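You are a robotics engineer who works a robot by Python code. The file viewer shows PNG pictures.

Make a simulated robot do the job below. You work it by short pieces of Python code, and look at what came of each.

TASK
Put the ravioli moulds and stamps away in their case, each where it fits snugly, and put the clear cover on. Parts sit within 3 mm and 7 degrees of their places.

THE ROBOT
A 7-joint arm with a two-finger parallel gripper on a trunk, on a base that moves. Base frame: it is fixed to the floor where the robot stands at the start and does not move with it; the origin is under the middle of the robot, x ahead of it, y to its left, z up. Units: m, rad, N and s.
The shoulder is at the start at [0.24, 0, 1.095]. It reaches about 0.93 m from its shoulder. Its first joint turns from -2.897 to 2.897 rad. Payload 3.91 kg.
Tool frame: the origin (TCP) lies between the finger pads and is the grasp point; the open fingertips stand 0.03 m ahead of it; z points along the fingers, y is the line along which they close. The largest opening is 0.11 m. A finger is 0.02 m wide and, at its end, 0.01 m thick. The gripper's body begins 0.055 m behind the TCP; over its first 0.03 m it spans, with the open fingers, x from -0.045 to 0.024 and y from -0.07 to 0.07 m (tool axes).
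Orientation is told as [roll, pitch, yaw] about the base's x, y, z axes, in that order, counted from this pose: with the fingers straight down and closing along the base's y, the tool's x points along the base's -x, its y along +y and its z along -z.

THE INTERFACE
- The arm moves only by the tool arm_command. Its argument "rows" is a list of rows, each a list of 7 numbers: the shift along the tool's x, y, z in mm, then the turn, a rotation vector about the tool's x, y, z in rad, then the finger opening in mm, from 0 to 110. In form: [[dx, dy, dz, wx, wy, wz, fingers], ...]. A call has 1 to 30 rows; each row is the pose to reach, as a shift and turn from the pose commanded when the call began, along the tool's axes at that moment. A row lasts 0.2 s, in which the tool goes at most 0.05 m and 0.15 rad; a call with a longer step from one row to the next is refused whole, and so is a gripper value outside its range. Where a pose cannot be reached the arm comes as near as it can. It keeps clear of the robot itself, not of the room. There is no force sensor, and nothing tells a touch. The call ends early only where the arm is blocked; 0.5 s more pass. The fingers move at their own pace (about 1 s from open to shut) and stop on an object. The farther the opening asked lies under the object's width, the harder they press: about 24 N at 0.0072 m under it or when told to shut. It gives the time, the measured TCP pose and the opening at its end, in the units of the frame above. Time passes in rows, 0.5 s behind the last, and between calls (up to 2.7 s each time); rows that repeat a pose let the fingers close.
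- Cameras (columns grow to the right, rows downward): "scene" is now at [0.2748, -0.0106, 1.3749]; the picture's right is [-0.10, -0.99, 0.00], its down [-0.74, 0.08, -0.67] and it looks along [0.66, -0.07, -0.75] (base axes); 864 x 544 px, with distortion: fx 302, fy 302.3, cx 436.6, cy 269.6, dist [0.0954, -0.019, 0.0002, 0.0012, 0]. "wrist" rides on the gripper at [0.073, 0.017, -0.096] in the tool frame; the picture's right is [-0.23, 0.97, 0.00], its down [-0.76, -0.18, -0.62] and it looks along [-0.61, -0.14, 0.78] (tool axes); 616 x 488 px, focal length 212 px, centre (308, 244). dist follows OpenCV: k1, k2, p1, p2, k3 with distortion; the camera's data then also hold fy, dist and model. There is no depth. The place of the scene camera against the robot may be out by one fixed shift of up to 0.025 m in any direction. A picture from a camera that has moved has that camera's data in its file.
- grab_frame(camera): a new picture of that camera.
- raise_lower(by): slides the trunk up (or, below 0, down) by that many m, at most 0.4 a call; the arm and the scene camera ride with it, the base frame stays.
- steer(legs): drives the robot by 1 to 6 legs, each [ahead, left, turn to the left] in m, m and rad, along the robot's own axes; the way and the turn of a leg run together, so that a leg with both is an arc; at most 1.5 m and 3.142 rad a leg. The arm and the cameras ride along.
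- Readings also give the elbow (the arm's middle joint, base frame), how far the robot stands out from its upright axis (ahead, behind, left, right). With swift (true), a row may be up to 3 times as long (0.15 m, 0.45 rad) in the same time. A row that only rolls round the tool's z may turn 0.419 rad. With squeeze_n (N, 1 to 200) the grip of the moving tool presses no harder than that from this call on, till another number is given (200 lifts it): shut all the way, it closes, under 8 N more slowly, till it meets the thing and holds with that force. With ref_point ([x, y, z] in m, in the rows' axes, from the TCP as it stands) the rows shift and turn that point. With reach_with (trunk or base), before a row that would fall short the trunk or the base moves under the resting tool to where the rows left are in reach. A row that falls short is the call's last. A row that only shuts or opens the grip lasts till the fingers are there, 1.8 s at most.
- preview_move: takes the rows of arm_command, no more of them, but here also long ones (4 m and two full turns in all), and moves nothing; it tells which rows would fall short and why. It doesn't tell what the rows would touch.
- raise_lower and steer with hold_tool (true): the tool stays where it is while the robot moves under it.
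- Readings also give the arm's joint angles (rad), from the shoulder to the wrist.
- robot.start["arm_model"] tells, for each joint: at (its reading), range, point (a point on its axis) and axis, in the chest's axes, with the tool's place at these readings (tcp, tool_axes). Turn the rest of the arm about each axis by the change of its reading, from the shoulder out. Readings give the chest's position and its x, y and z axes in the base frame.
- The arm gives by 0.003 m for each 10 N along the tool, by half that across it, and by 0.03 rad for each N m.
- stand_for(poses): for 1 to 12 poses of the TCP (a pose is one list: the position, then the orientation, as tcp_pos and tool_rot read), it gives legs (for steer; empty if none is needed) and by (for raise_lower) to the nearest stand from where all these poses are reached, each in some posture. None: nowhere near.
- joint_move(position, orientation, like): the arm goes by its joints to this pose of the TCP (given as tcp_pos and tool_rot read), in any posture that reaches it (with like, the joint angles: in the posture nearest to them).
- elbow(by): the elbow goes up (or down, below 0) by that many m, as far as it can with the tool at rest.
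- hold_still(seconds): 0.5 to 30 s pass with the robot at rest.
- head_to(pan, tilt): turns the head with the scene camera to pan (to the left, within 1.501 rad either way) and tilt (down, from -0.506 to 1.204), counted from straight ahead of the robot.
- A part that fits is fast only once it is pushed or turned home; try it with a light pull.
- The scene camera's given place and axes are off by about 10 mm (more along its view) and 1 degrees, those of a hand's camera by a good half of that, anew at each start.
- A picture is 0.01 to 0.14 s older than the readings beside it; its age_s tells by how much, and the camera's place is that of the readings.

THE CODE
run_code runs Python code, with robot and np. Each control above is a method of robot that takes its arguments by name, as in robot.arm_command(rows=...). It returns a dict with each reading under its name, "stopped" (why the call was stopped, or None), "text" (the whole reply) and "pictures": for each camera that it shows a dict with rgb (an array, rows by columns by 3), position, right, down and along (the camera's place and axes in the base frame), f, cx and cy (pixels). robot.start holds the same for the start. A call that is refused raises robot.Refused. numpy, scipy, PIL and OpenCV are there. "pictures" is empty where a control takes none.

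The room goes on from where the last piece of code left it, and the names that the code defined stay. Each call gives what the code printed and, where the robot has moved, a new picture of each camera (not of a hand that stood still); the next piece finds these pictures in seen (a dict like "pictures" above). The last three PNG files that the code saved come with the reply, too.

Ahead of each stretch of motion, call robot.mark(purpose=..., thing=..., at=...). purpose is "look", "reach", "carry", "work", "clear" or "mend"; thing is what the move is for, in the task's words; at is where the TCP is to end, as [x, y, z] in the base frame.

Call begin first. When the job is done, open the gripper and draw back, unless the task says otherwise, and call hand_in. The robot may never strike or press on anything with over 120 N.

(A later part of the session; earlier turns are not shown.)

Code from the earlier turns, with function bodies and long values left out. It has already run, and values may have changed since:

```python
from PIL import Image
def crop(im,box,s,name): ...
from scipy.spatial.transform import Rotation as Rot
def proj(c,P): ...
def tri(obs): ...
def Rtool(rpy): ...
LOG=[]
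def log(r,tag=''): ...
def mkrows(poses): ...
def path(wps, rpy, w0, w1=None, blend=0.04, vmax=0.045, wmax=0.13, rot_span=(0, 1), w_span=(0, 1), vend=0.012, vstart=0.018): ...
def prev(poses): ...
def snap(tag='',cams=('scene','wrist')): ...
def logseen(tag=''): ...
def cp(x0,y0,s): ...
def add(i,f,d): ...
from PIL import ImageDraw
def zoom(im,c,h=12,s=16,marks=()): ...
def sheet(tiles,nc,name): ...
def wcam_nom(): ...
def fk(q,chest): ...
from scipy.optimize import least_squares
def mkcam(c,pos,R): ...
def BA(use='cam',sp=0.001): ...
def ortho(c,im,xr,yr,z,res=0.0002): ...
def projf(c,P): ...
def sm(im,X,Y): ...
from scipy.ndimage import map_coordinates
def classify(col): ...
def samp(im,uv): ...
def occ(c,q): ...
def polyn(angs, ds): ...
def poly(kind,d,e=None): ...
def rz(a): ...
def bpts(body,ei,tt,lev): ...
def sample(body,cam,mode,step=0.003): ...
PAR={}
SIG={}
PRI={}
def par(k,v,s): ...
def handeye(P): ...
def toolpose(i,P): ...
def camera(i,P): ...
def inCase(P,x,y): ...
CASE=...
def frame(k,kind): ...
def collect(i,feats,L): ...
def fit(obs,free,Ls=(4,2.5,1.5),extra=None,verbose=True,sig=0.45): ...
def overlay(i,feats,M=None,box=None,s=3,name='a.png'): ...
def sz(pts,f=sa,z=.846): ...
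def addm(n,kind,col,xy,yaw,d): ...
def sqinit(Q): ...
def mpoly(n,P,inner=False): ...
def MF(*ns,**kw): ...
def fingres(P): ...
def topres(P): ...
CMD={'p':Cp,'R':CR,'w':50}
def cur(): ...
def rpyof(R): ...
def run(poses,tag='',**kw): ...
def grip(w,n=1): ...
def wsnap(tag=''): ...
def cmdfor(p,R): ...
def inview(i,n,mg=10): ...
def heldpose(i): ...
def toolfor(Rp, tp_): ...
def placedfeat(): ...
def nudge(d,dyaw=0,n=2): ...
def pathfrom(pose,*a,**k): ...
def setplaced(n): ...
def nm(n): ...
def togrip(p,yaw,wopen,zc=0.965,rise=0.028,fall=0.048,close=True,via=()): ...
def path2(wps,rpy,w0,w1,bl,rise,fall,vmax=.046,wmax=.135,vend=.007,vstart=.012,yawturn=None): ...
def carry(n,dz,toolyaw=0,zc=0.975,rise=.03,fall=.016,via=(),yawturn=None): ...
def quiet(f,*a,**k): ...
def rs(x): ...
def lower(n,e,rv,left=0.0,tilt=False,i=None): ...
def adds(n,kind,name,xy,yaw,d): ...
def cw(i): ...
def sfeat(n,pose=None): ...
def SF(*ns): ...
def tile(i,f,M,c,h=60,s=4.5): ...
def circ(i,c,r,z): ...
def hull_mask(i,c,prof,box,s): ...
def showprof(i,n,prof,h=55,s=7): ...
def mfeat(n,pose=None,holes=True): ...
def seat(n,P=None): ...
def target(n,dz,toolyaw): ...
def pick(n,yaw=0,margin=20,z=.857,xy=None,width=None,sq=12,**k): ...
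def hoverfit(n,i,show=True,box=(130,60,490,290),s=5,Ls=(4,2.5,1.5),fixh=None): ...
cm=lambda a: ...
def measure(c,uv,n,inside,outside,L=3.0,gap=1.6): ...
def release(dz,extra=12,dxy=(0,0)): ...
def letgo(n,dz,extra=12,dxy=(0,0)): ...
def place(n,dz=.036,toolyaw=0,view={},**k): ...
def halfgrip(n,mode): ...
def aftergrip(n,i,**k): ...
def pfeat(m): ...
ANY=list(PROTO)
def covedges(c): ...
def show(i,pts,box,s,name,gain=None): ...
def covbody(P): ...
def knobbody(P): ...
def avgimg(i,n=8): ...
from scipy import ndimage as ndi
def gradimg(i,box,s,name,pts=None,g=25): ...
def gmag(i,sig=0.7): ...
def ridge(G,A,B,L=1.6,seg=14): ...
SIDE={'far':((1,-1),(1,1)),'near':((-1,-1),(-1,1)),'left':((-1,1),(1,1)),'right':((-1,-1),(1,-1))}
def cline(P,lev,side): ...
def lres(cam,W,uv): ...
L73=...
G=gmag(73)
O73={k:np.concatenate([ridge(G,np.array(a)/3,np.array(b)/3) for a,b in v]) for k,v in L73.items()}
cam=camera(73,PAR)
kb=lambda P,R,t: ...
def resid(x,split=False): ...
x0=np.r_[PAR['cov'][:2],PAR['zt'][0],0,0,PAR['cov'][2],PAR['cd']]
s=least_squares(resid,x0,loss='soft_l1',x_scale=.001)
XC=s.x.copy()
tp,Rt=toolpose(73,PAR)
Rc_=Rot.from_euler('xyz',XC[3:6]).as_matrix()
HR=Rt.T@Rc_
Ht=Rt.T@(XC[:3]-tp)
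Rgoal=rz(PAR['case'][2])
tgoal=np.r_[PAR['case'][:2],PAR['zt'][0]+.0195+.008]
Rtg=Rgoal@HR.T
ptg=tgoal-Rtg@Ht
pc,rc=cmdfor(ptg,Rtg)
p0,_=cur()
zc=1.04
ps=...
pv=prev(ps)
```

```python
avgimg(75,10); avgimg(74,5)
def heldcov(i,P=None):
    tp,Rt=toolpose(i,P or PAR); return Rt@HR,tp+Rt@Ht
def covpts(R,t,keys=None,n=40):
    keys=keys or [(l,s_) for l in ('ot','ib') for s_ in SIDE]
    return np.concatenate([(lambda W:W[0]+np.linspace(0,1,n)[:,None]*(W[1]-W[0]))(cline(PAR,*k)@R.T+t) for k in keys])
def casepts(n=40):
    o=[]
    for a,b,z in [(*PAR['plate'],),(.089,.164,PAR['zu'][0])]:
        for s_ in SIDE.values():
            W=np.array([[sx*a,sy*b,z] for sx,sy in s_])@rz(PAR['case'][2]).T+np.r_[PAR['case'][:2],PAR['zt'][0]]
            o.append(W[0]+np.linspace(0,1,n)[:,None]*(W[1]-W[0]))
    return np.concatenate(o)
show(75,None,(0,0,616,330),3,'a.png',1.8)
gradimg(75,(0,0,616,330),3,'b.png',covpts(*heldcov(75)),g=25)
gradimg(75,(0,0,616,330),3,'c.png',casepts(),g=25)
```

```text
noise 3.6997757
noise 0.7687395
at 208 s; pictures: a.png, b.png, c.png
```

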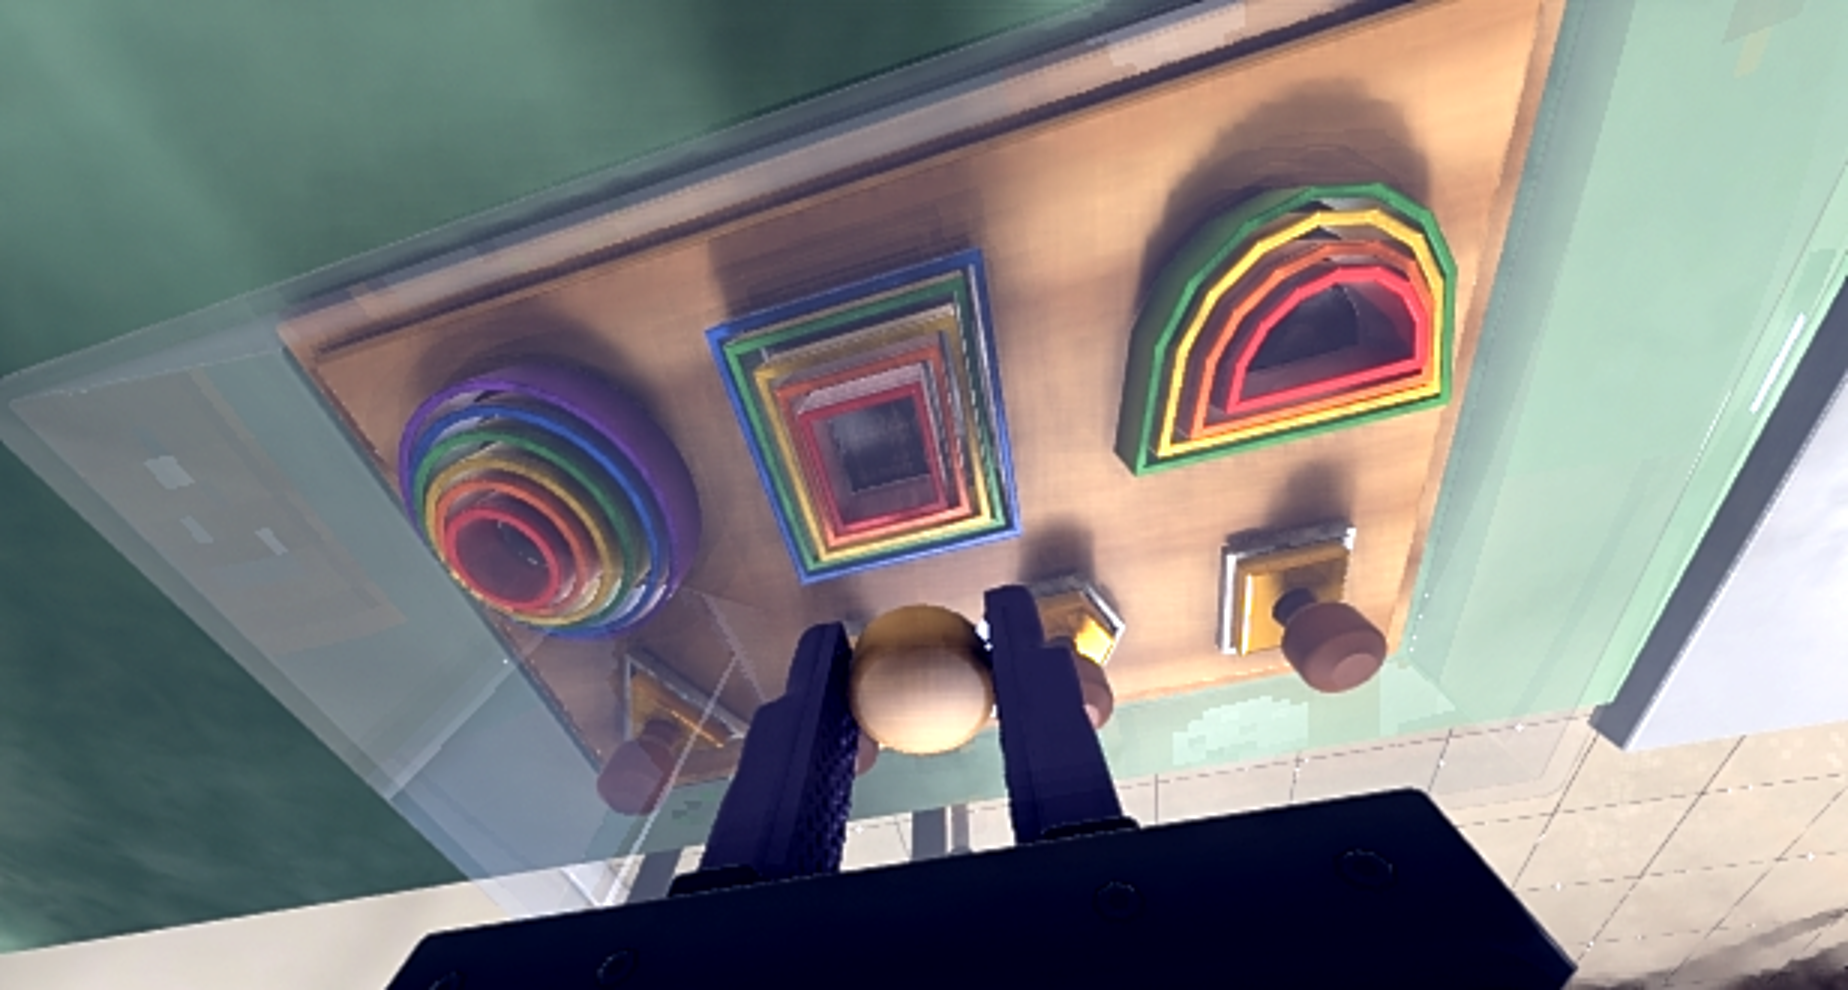

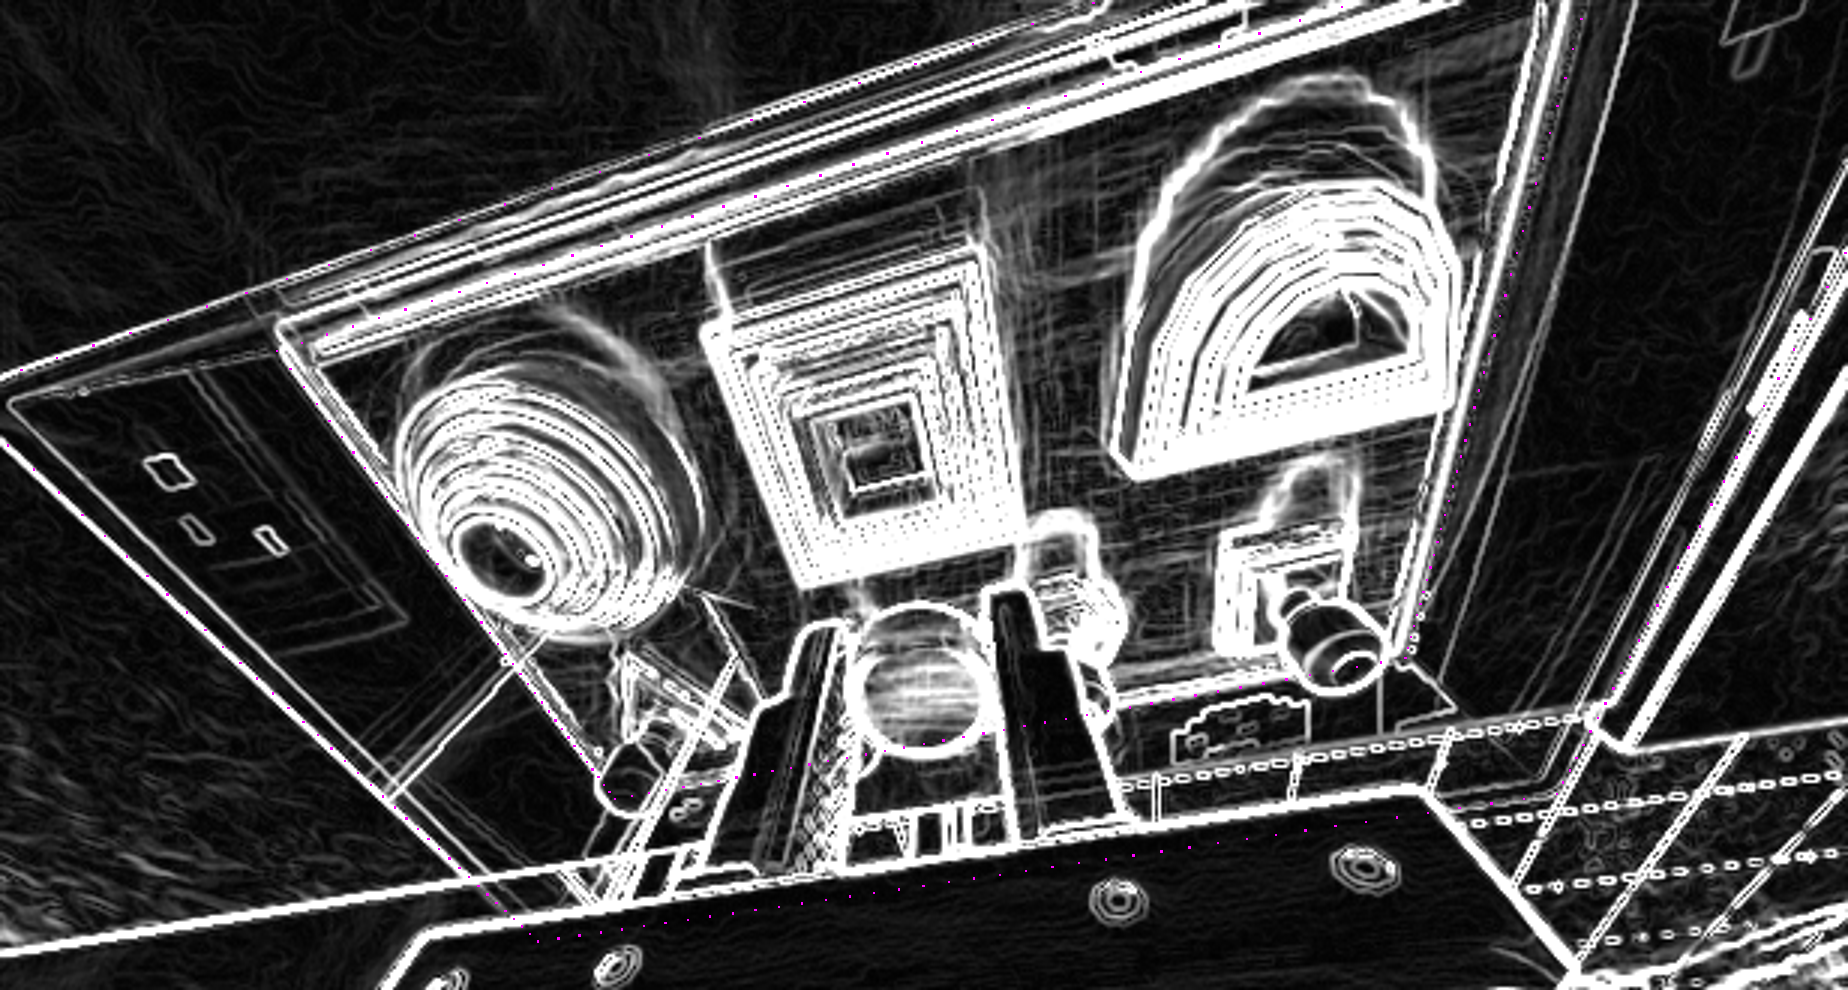

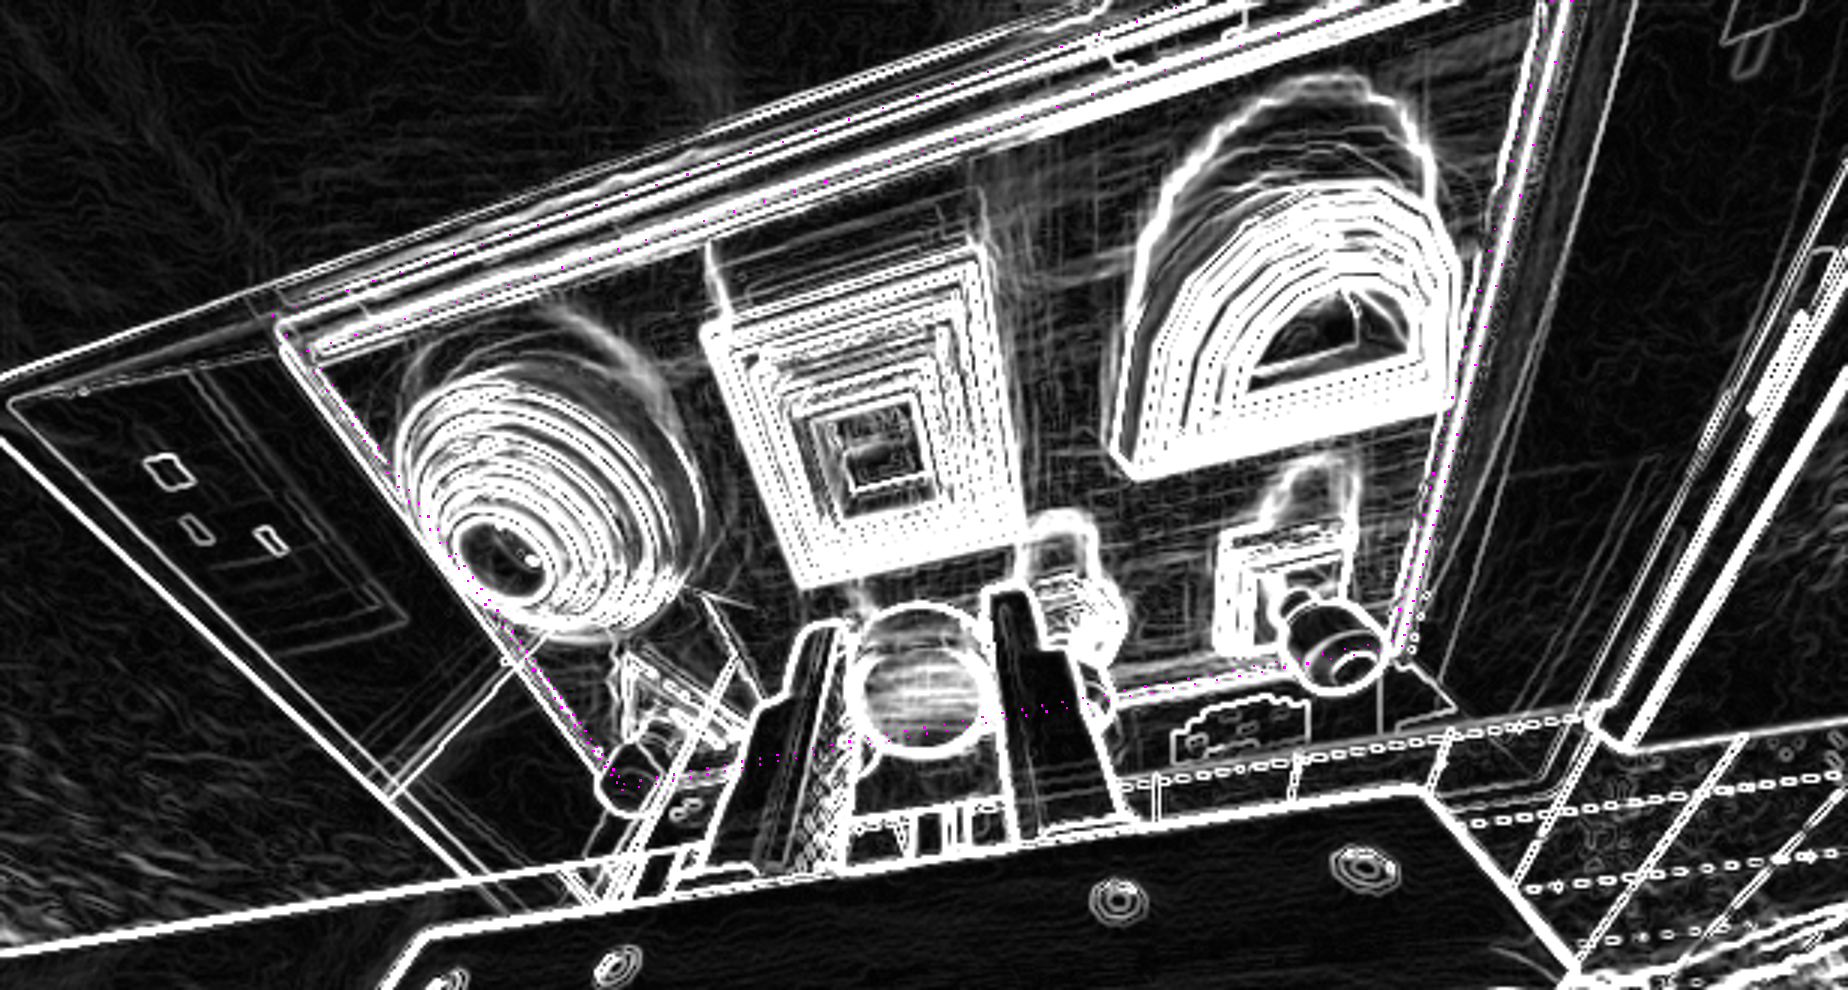

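```python
def anyf(f): return {k:(v[0],v[1],ANY,ANY,v[4]) for k,v in f.items()}
FC={'plate':(CASE['plate'][0],'sil',ANY,ANY,.006),'fr_square':CASE['fr_square'],'fr_hex':CASE['fr_hex']}
for m in ('S4','D3','R5'): FC.update(anyf(pfeat(m)))
def covfit(i,Ls=(2,1.3,1.0)):
    SIG[('d',i)][:3]=.0015 if ('d',i) in SIG else None
    M=fit({i:FC},[('d',i)],Ls=Ls)
    R,t=heldcov(i); e=t-np.r_[PAR['case'][:2],PAR['zt'][0]]; rv=Rot.from_matrix(R@rz(PAR['case'][2]).T).as_euler('xyz')
    print('cover - case (z above table) mm',(e*1000).round(1),'rot mrad',(rv*1000).round(1),'tool-cmd',((toolpose(i,PAR)[0]-CMD['p'])*1000).round(1))
    return M,e,rv
par(('d',75),np.zeros(6),[.0015]*3+[.002]*3)
M,e,rv=covfit(75)
overlay(75,FC,M,(60,0,560,290),3.7,'a.png')
# slip check
G=gmag(75); cam=camera(75,PAR); R,t=heldcov(75)
for k,v in L73.items():
    uv=np.concatenate([ridge(G,np.array(a)/3,np.array(b)/3) for a,b in v])
    if len(uv): print(k,len(uv),np.median(lres(cam,cline(PAR,*k)@R.T+t,uv)).round(2),'was',np.median(lres(camera(73,PAR),cline(PAR,*k)@heldcov(73)[0].T+heldcov(73)[1],O73[k])).round(2))
```

```text
75 plate:112/0.21 fr_square:19/0.35 fr_hex:5/0.70 S4:68/0.38 D3:54/0.26 R5:41/0.71
('d', 75) [-0.7, -0.6, 1.6, 2.4, -2.6, 2.0] +- [0.2, 0.2, 0.1, 0.9, 1.4, 0.6]
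cover - case (z above table) mm [-1.4 -0.  28.7] rot mrad [ 1.2 -2.9 -1.8] tool-cmd [-2.8 -1.2  3. ]
('ot', 'far') 23 0.23 was -0.03
('ot', 'left') 15 -0.53 was 0.29
('ot', 'right') 7 1.48 was 0.5
('ot', 'near') 2 -0.83 was -0.28
('it', 'left') 15 0.23 was -0.18
('it', 'right') 16 0.2 was -0.19
('it', 'near') 2 0.14 was 0.04
('ib', 'far') 25 -0.29 was 0.21
('ib', 'left') 12 0.38 was -0.06
('ib', 'right') 6 0.13 was -0.28
('ib', 'near') 3 1.12 was 0.15
at 208 s; pictures: a.png
```

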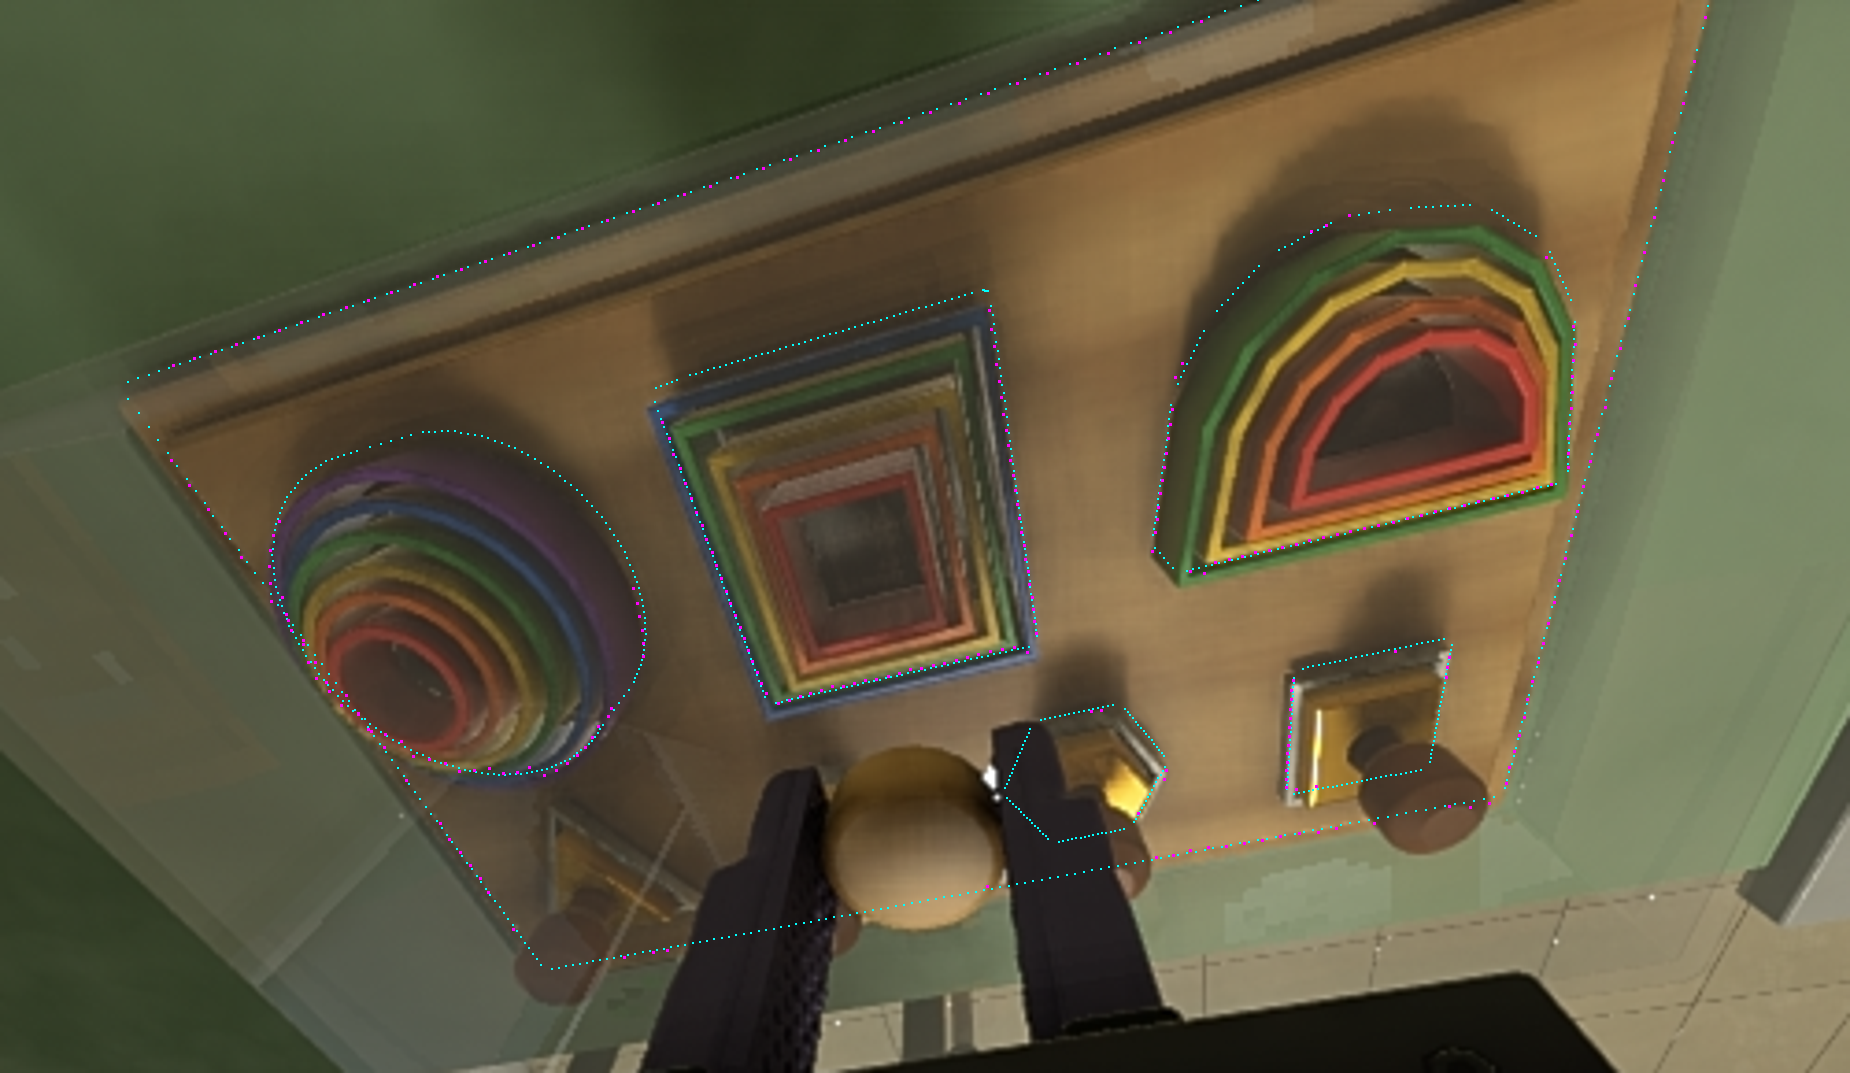

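```python
def topf(m):
    f=pfeat(m)[m]; return (f[0],'top',ANY,ANY,f[4])
FC={'plate':(CASE['plate'][0],'sil',ANY,ANY,.006),'fr_square':CASE['fr_square'],'fr_hex':CASE['fr_hex']}
for m in ('S4','D3','R5','D0','S0','R0'): FC[m]=topf(m)
FC['D3s']=anyf(pfeat('D3'))['D3']
PAR[('d',75)]=np.array([.002,-.001,.001,0,0,0.]); SIG[('d',75)]=np.array([.003]*3+[.003]*3)
def covfit(i,Ls=(2,1.3,1.0)):
    M=fit({i:FC},[('d',i)],Ls=Ls)
    R,t=heldcov(i); e=t-np.r_[PAR['case'][:2],PAR['zt'][0]]; rv=Rot.from_matrix(R@rz(PAR['case'][2]).T).as_euler('xyz')
    print('cover - case (z above table) mm',(e*1000).round(1),'rot mrad',(rv*1000).round(1),'tool-cmd',((toolpose(i,PAR)[0]-CMD['p'])*1000).round(1))
    return M,e,rv
M,e,rv=covfit(75,Ls=(1.5,1.2,1.0))
overlay(75,FC,M,(60,0,560,290),3.7,'a.png')
```

```text
75 plate:122/0.16 fr_square:22/0.61 fr_hex:5/0.53 S4:92/0.41 D3:66/0.57 R5:34/0.57 D0:32/1.06 S0:39/0.39 R0:25/1.06 D3s:72/0.58
('d', 75) [2.0, -0.2, 1.7, 0.7, -0.6, 0.1] +- [0.2, 0.1, 0.1, 0.8, 1.4, 0.5]
cover - case (z above table) mm [ 1.   0.3 28.7] rot mrad [-0.5 -0.9 -3.7] tool-cmd [-0.1 -0.7  3. ]
at 208 s; pictures: a.png
```

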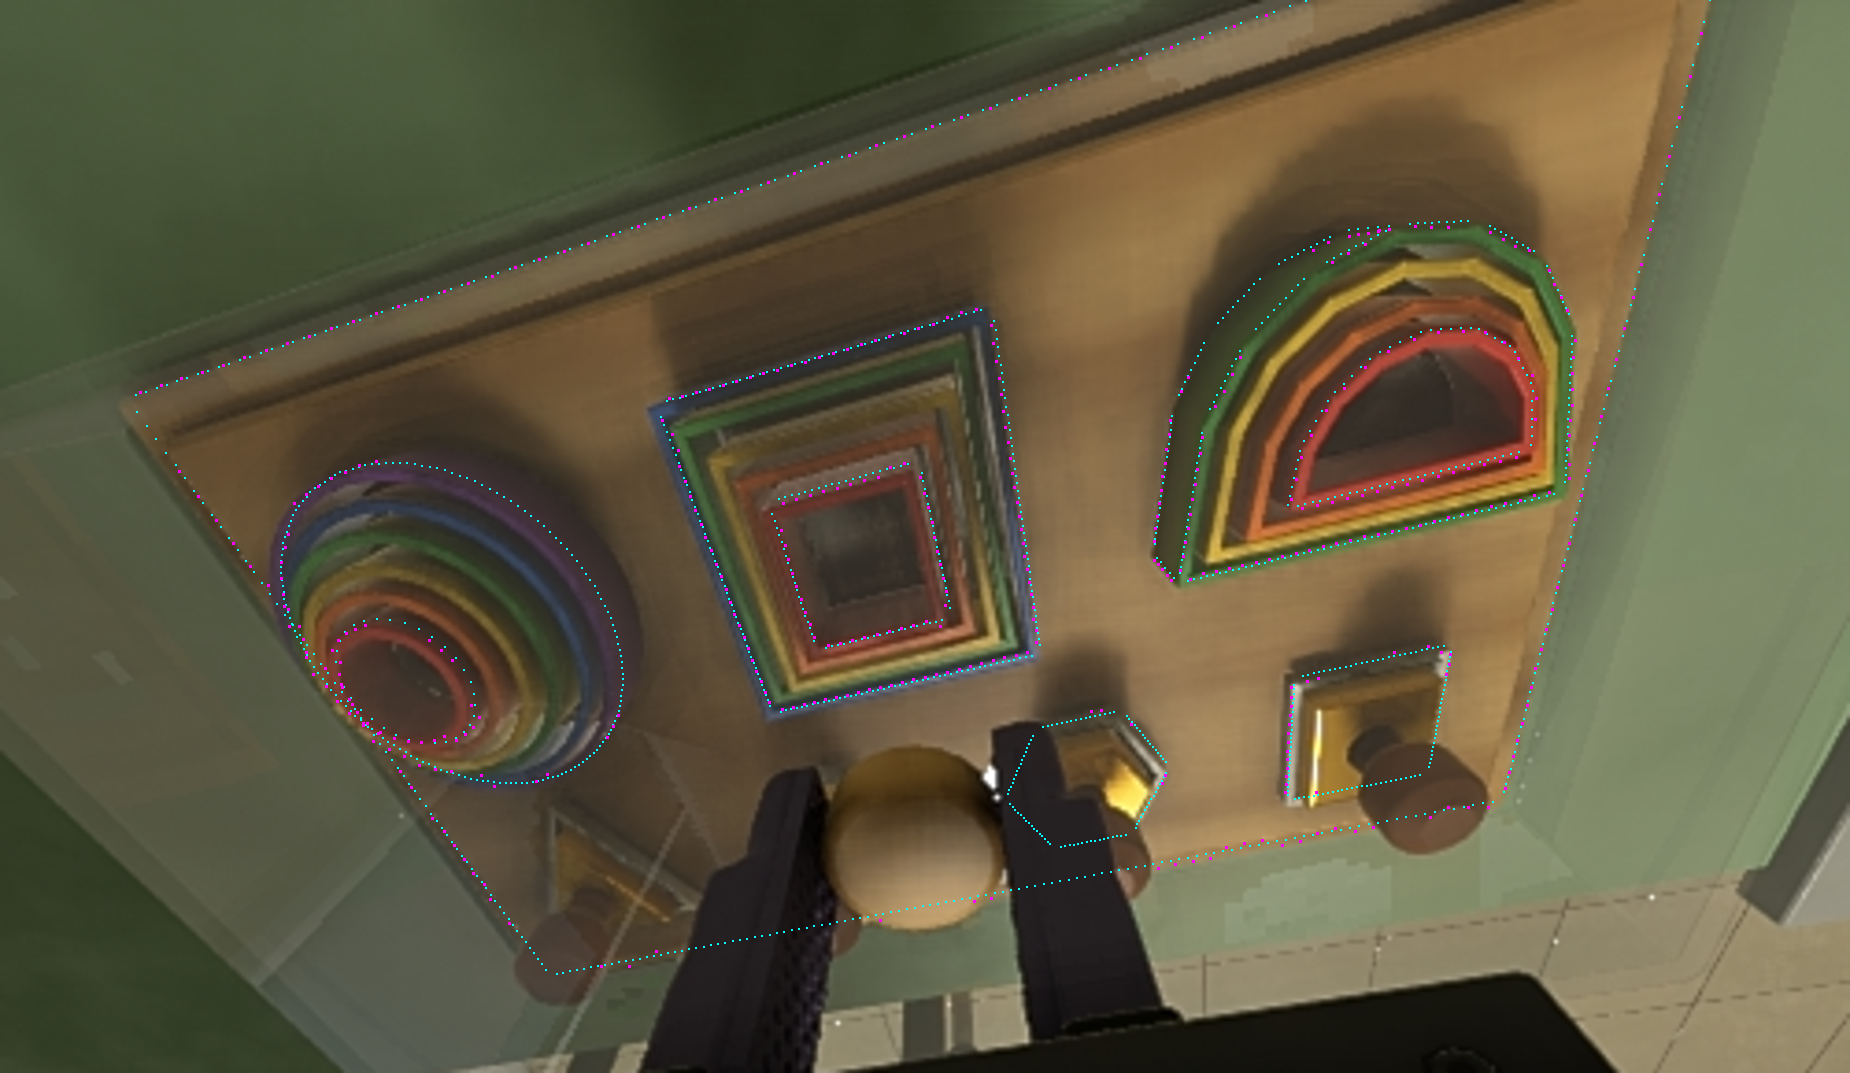

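```python
def corners(fn,P):
    V,z0,z1,R,t=fn(P); return np.c_[V,np.full(len(V),z1)]@R.T+t
man=[('plate',(120,402)),('S4',(648,409)),('S4',(768,721)),('S4',(1037,659)),('S4',(992,305)),('D3',(1180,588)),('D3',(1566,497)),('fr_square',(1284,806)),('fr_square',(1285,678)),('fr_square',(1452,651))]
W=[];U=[]
for k,u in man:
    u=np.array(u)/3.7+[60,0]; C=corners(FC[k][0],PAR); j=np.linalg.norm(projf(camera(75,PAR),C)-u,axis=1).argmin(); W.append(C[j]);U.append(u)
W=np.array(W);U=np.array(U)
def rr(x):
    P=dict(PAR); P[('d',75)]=x; return np.r_[(projf(camera(75,P),W)-U).ravel()/.6,x/.003]
s=least_squares(rr,PAR[('d',75)],x_scale=.001); print((s.x*1000).round(1),(s.fun[:-6]*.6).round(1))
PAR[('d',75)]=s.x.copy()
M,e,rv=covfit(75,Ls=(1.2,1.0,1.0))
overlay(75,FC,M,(60,0,560,290),3.7,'a.png')
```

```text
[ 2.3 -1.1 -0.1  0.5 -0.7  0.8] [-0.6 -0.3  0.7 -0.3  0.1 -0.8  0.2 -0.2 -0.9  1.4 -1.1 -0.1 -0.4 -0.2
  0.5 -0.2  2.3  1.1 -0.1 -0.7]
75 plate:121/0.16 fr_square:19/0.42 fr_hex:11/0.45 S4:85/0.65 D3:71/0.22 R5:43/0.31 D0:33/0.46 S0:32/0.76 R0:31/0.62 D3s:73/0.12
('d', 75) [2.5, -0.4, -1.2, -5.4, -0.0, 0.8] +- [0.1, 0.1, 0.1, 0.8, 1.1, 0.4]
cover - case (z above table) mm [ 1.4 -0.7 25.9] rot mrad [-6.6 -0.4 -3. ] tool-cmd [ 0.4 -1.   0.2]
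at 208 s; pictures: a.png
```

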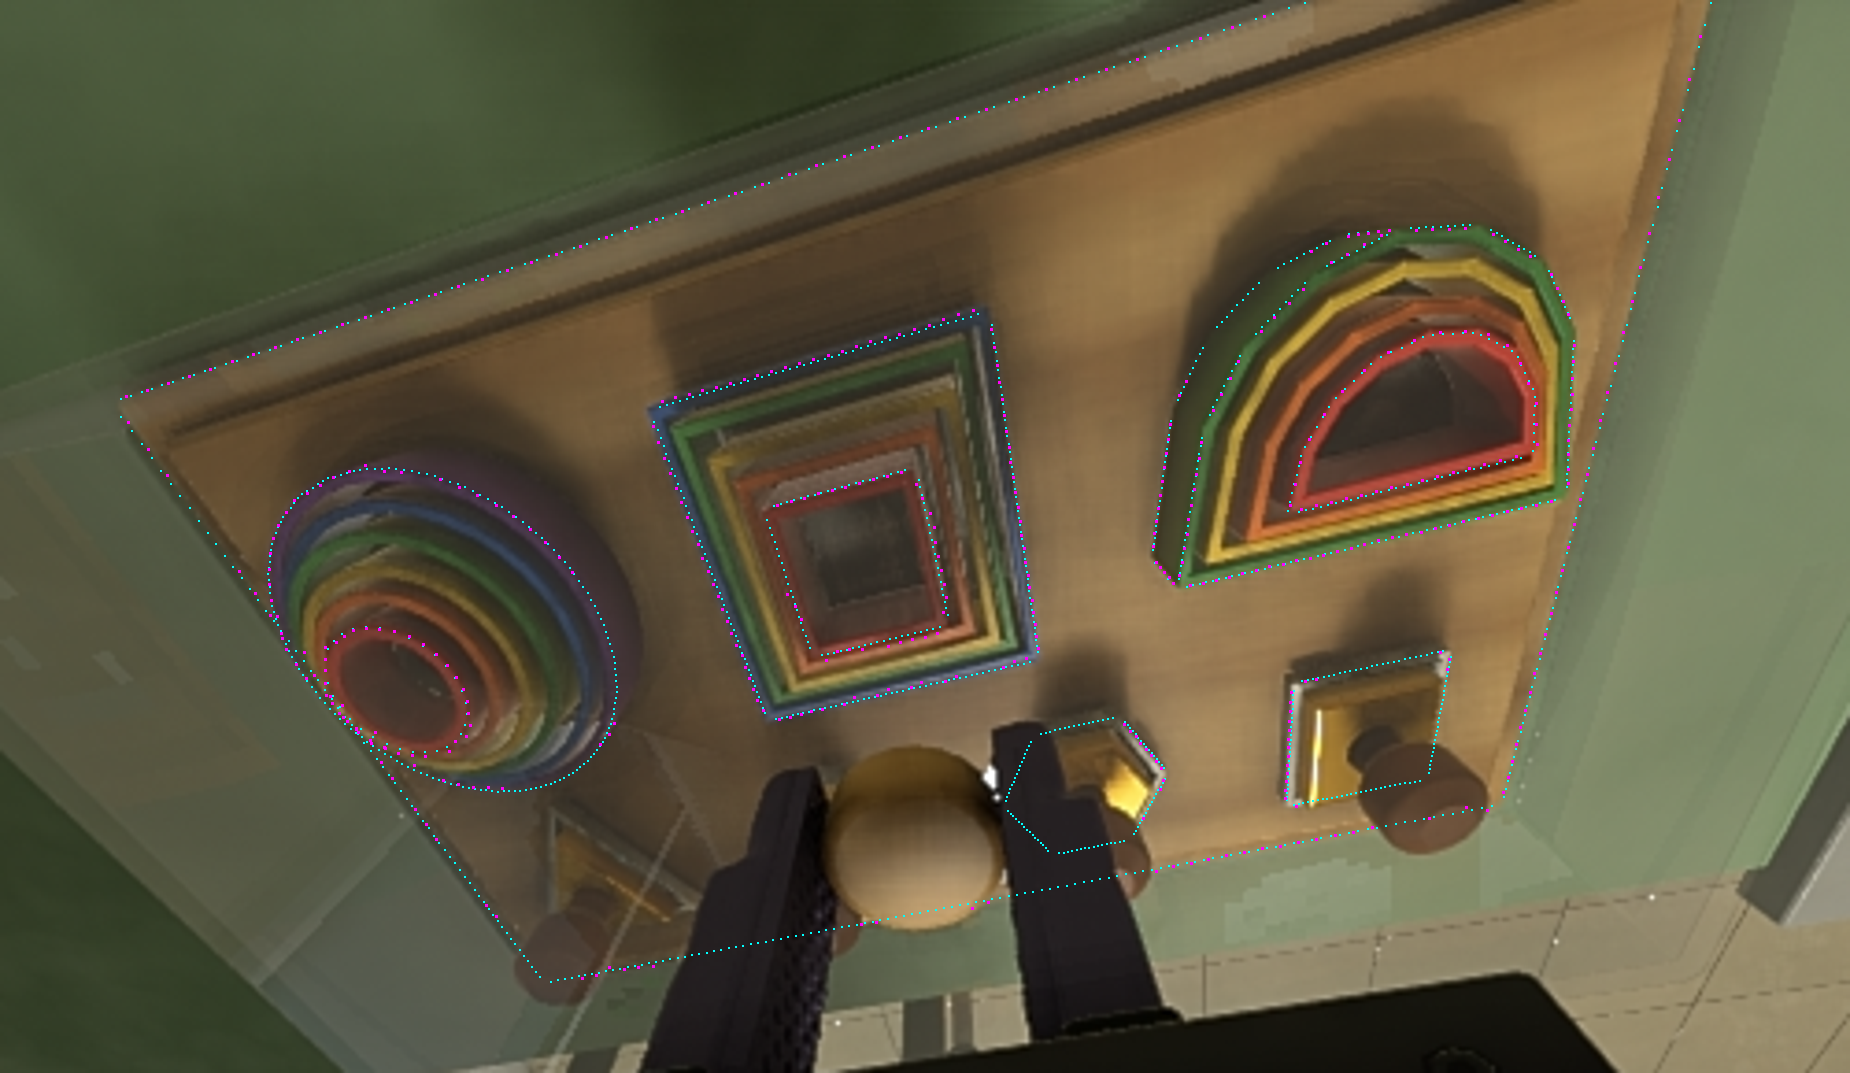

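```python
def coverinhand(i,keys=(('ot','far'),('ot','left'),('it','left'),('it','right'),('it','near'),('ot','near'),('ib','right'),('ib','left'),('ib','near'))):
    G=gmag(i); cam=camera(i,PAR); R0,t0=heldcov(i); O={}
    for k in keys:
        uv=np.concatenate([ridge(G,np.array(a)/3,np.array(b)/3) for a,b in L73[k]])
        if len(uv): O[k]=uv
    R73,t73=heldcov(73); b={k:np.median(lres(camera(73,PAR),cline(PAR,*k)@R73.T+t73,O73[k])) for k in O}
    piv=t0+R0@[0,0,.094]
    def pose(x): dR=Rot.from_rotvec(x[3:]).as_matrix(); return dR@R0,piv+dR@(t0-piv)+x[:3]
    def f(x,split=False):
        R,t=pose(x); o={k:lres(cam,cline(PAR,*k)@R.T+t,uv)-b[k] for k,uv in O.items()}
        if split: return o
        return np.r_[np.concatenate(list(o.values()))/.4,x[:3]/.0004,x[3:]/.01]
    s=least_squares(f,np.zeros(6),loss='soft_l1',x_scale=.001)
    print('slip',(s.x*1000).round(1),{k:round(float(np.median(v)),2) for k,v in f(s.x,True).items()})
    R,t=pose(s.x); e=t-np.r_[PAR['case'][:2],PAR['zt'][0]]; rv=Rot.from_matrix(R@rz(PAR['case'][2]).T).as_euler('xyz')
    print('cover - case mm',(e*1000).round(1),'rot',(rv*1000).round(1)); return e,rv
e,rv=coverinhand(75)
a=np.hstack([LOG[73]['rgb'][185:265,255:360],LOG[75]['rgb'][185:265,255:360]]); Image.fromarray(a).resize((a.shape[1]*8,a.shape[0]*8),Image.BICUBIC).save('a.png')
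crop(LOG[74]['rgb'],(440,260,720,420),6.5,'b.png')
```

```text
slip [ 0.2 -0.3  0.1  0.4  2.5 -0.1] {('ot', 'far'): -0.01, ('ot', 'left'): -0.95, ('it', 'left'): 0.3, ('it', 'right'): 0.03, ('it', 'near'): 0.23, ('ot', 'near'): -0.41, ('ib', 'right'): 0.15, ('ib', 'left'): 0.37, ('ib', 'near'): 1.15}
cover - case mm [ 1.4 -0.9 25.9] rot [-6.2  2.1 -3.1]
at 208 s; pictures: a.png, b.png
```

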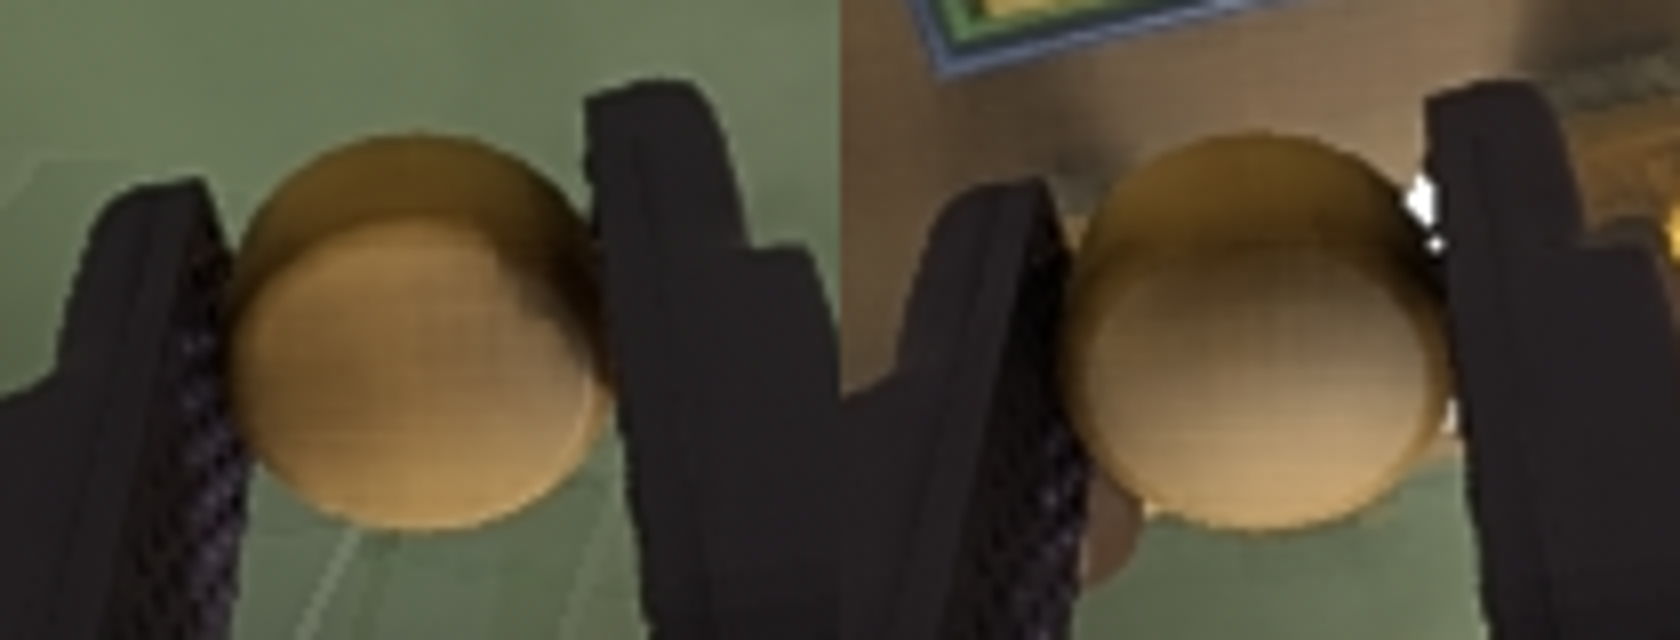

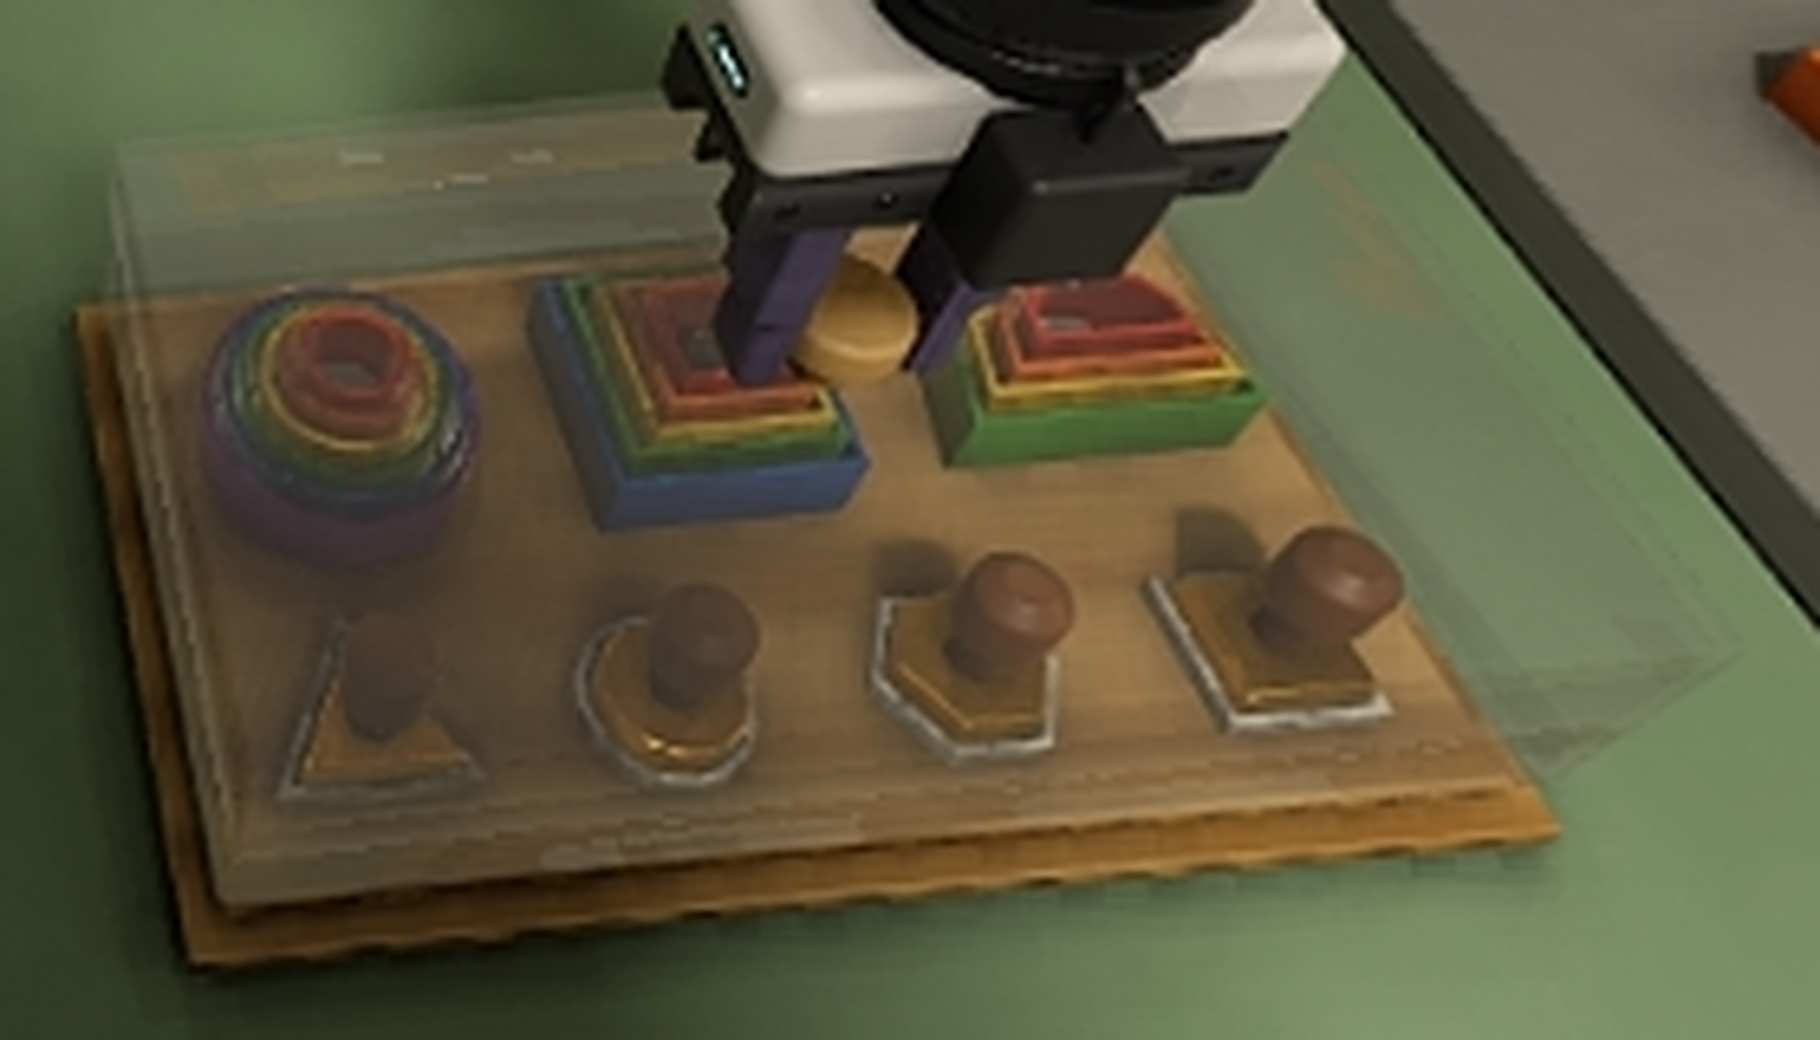

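```python
p0,R_=cur()
dR=Rot.from_rotvec([.004,-.001,.003]).as_matrix(); arm=R_@Ht
d=np.array([-.0009,.0009,0])-(dR@arm-arm)
ps=[(p0+d-[0,0,z],dR@R_,0) for z in (.002,.0055,.0095,.013,.016,.018)]
robot.mark(purpose='carry',thing='clear cover',at=ps[-1][0].tolist())
r=run(ps,'seatCover')
ii=snap('seatCover'); print(ii); i=ii[1]
avgimg(i,8)
par(('d',i),np.zeros(6),[.003]*3+[.003]*3); PAR[('d',i)]=PAR[('d',75)].copy()
M,e,rv=covfit(i,Ls=(1.5,1.2,1.0))
overlay(i,FC,M,(30,0,580,300),3.4,'a.png')
crop(LOG[ii[0]]['rgb'],(440,260,720,420),6.5,'b.png')
```

```text
seatCover n 6 t 209.2 stopped None tcp [0.7027, -0.3248, 0.9395] err [-2.   1.7  4.7] [-6.  2.  1.] w 0.0313 q [-0.422, 1.806, 1.564, 2.185, 1.374, 1.438, -1.773] chest z 1.0996
[76, 77]
noise 0.8060973
77 plate:114/0.18 fr_square:20/0.48 fr_hex:8/0.55 S4:85/0.65 D3:71/0.23 R5:43/0.37 D0:33/0.53 S0:39/0.40 R0:30/0.48 D3s:75/0.19
('d', 77) [1.7, -0.6, -0.0, -2.4, -1.2, -0.7] +- [0.1, 0.1, 0.1, 0.7, 1.1, 0.4]
cover - case (z above table) mm [-0.5  0.9 12. ] rot mrad [-5.4 -0.6  3.6] tool-cmd [-0.6  0.   4.3]
at 209 s; pictures: scene, wrist, a.png, b.png
```

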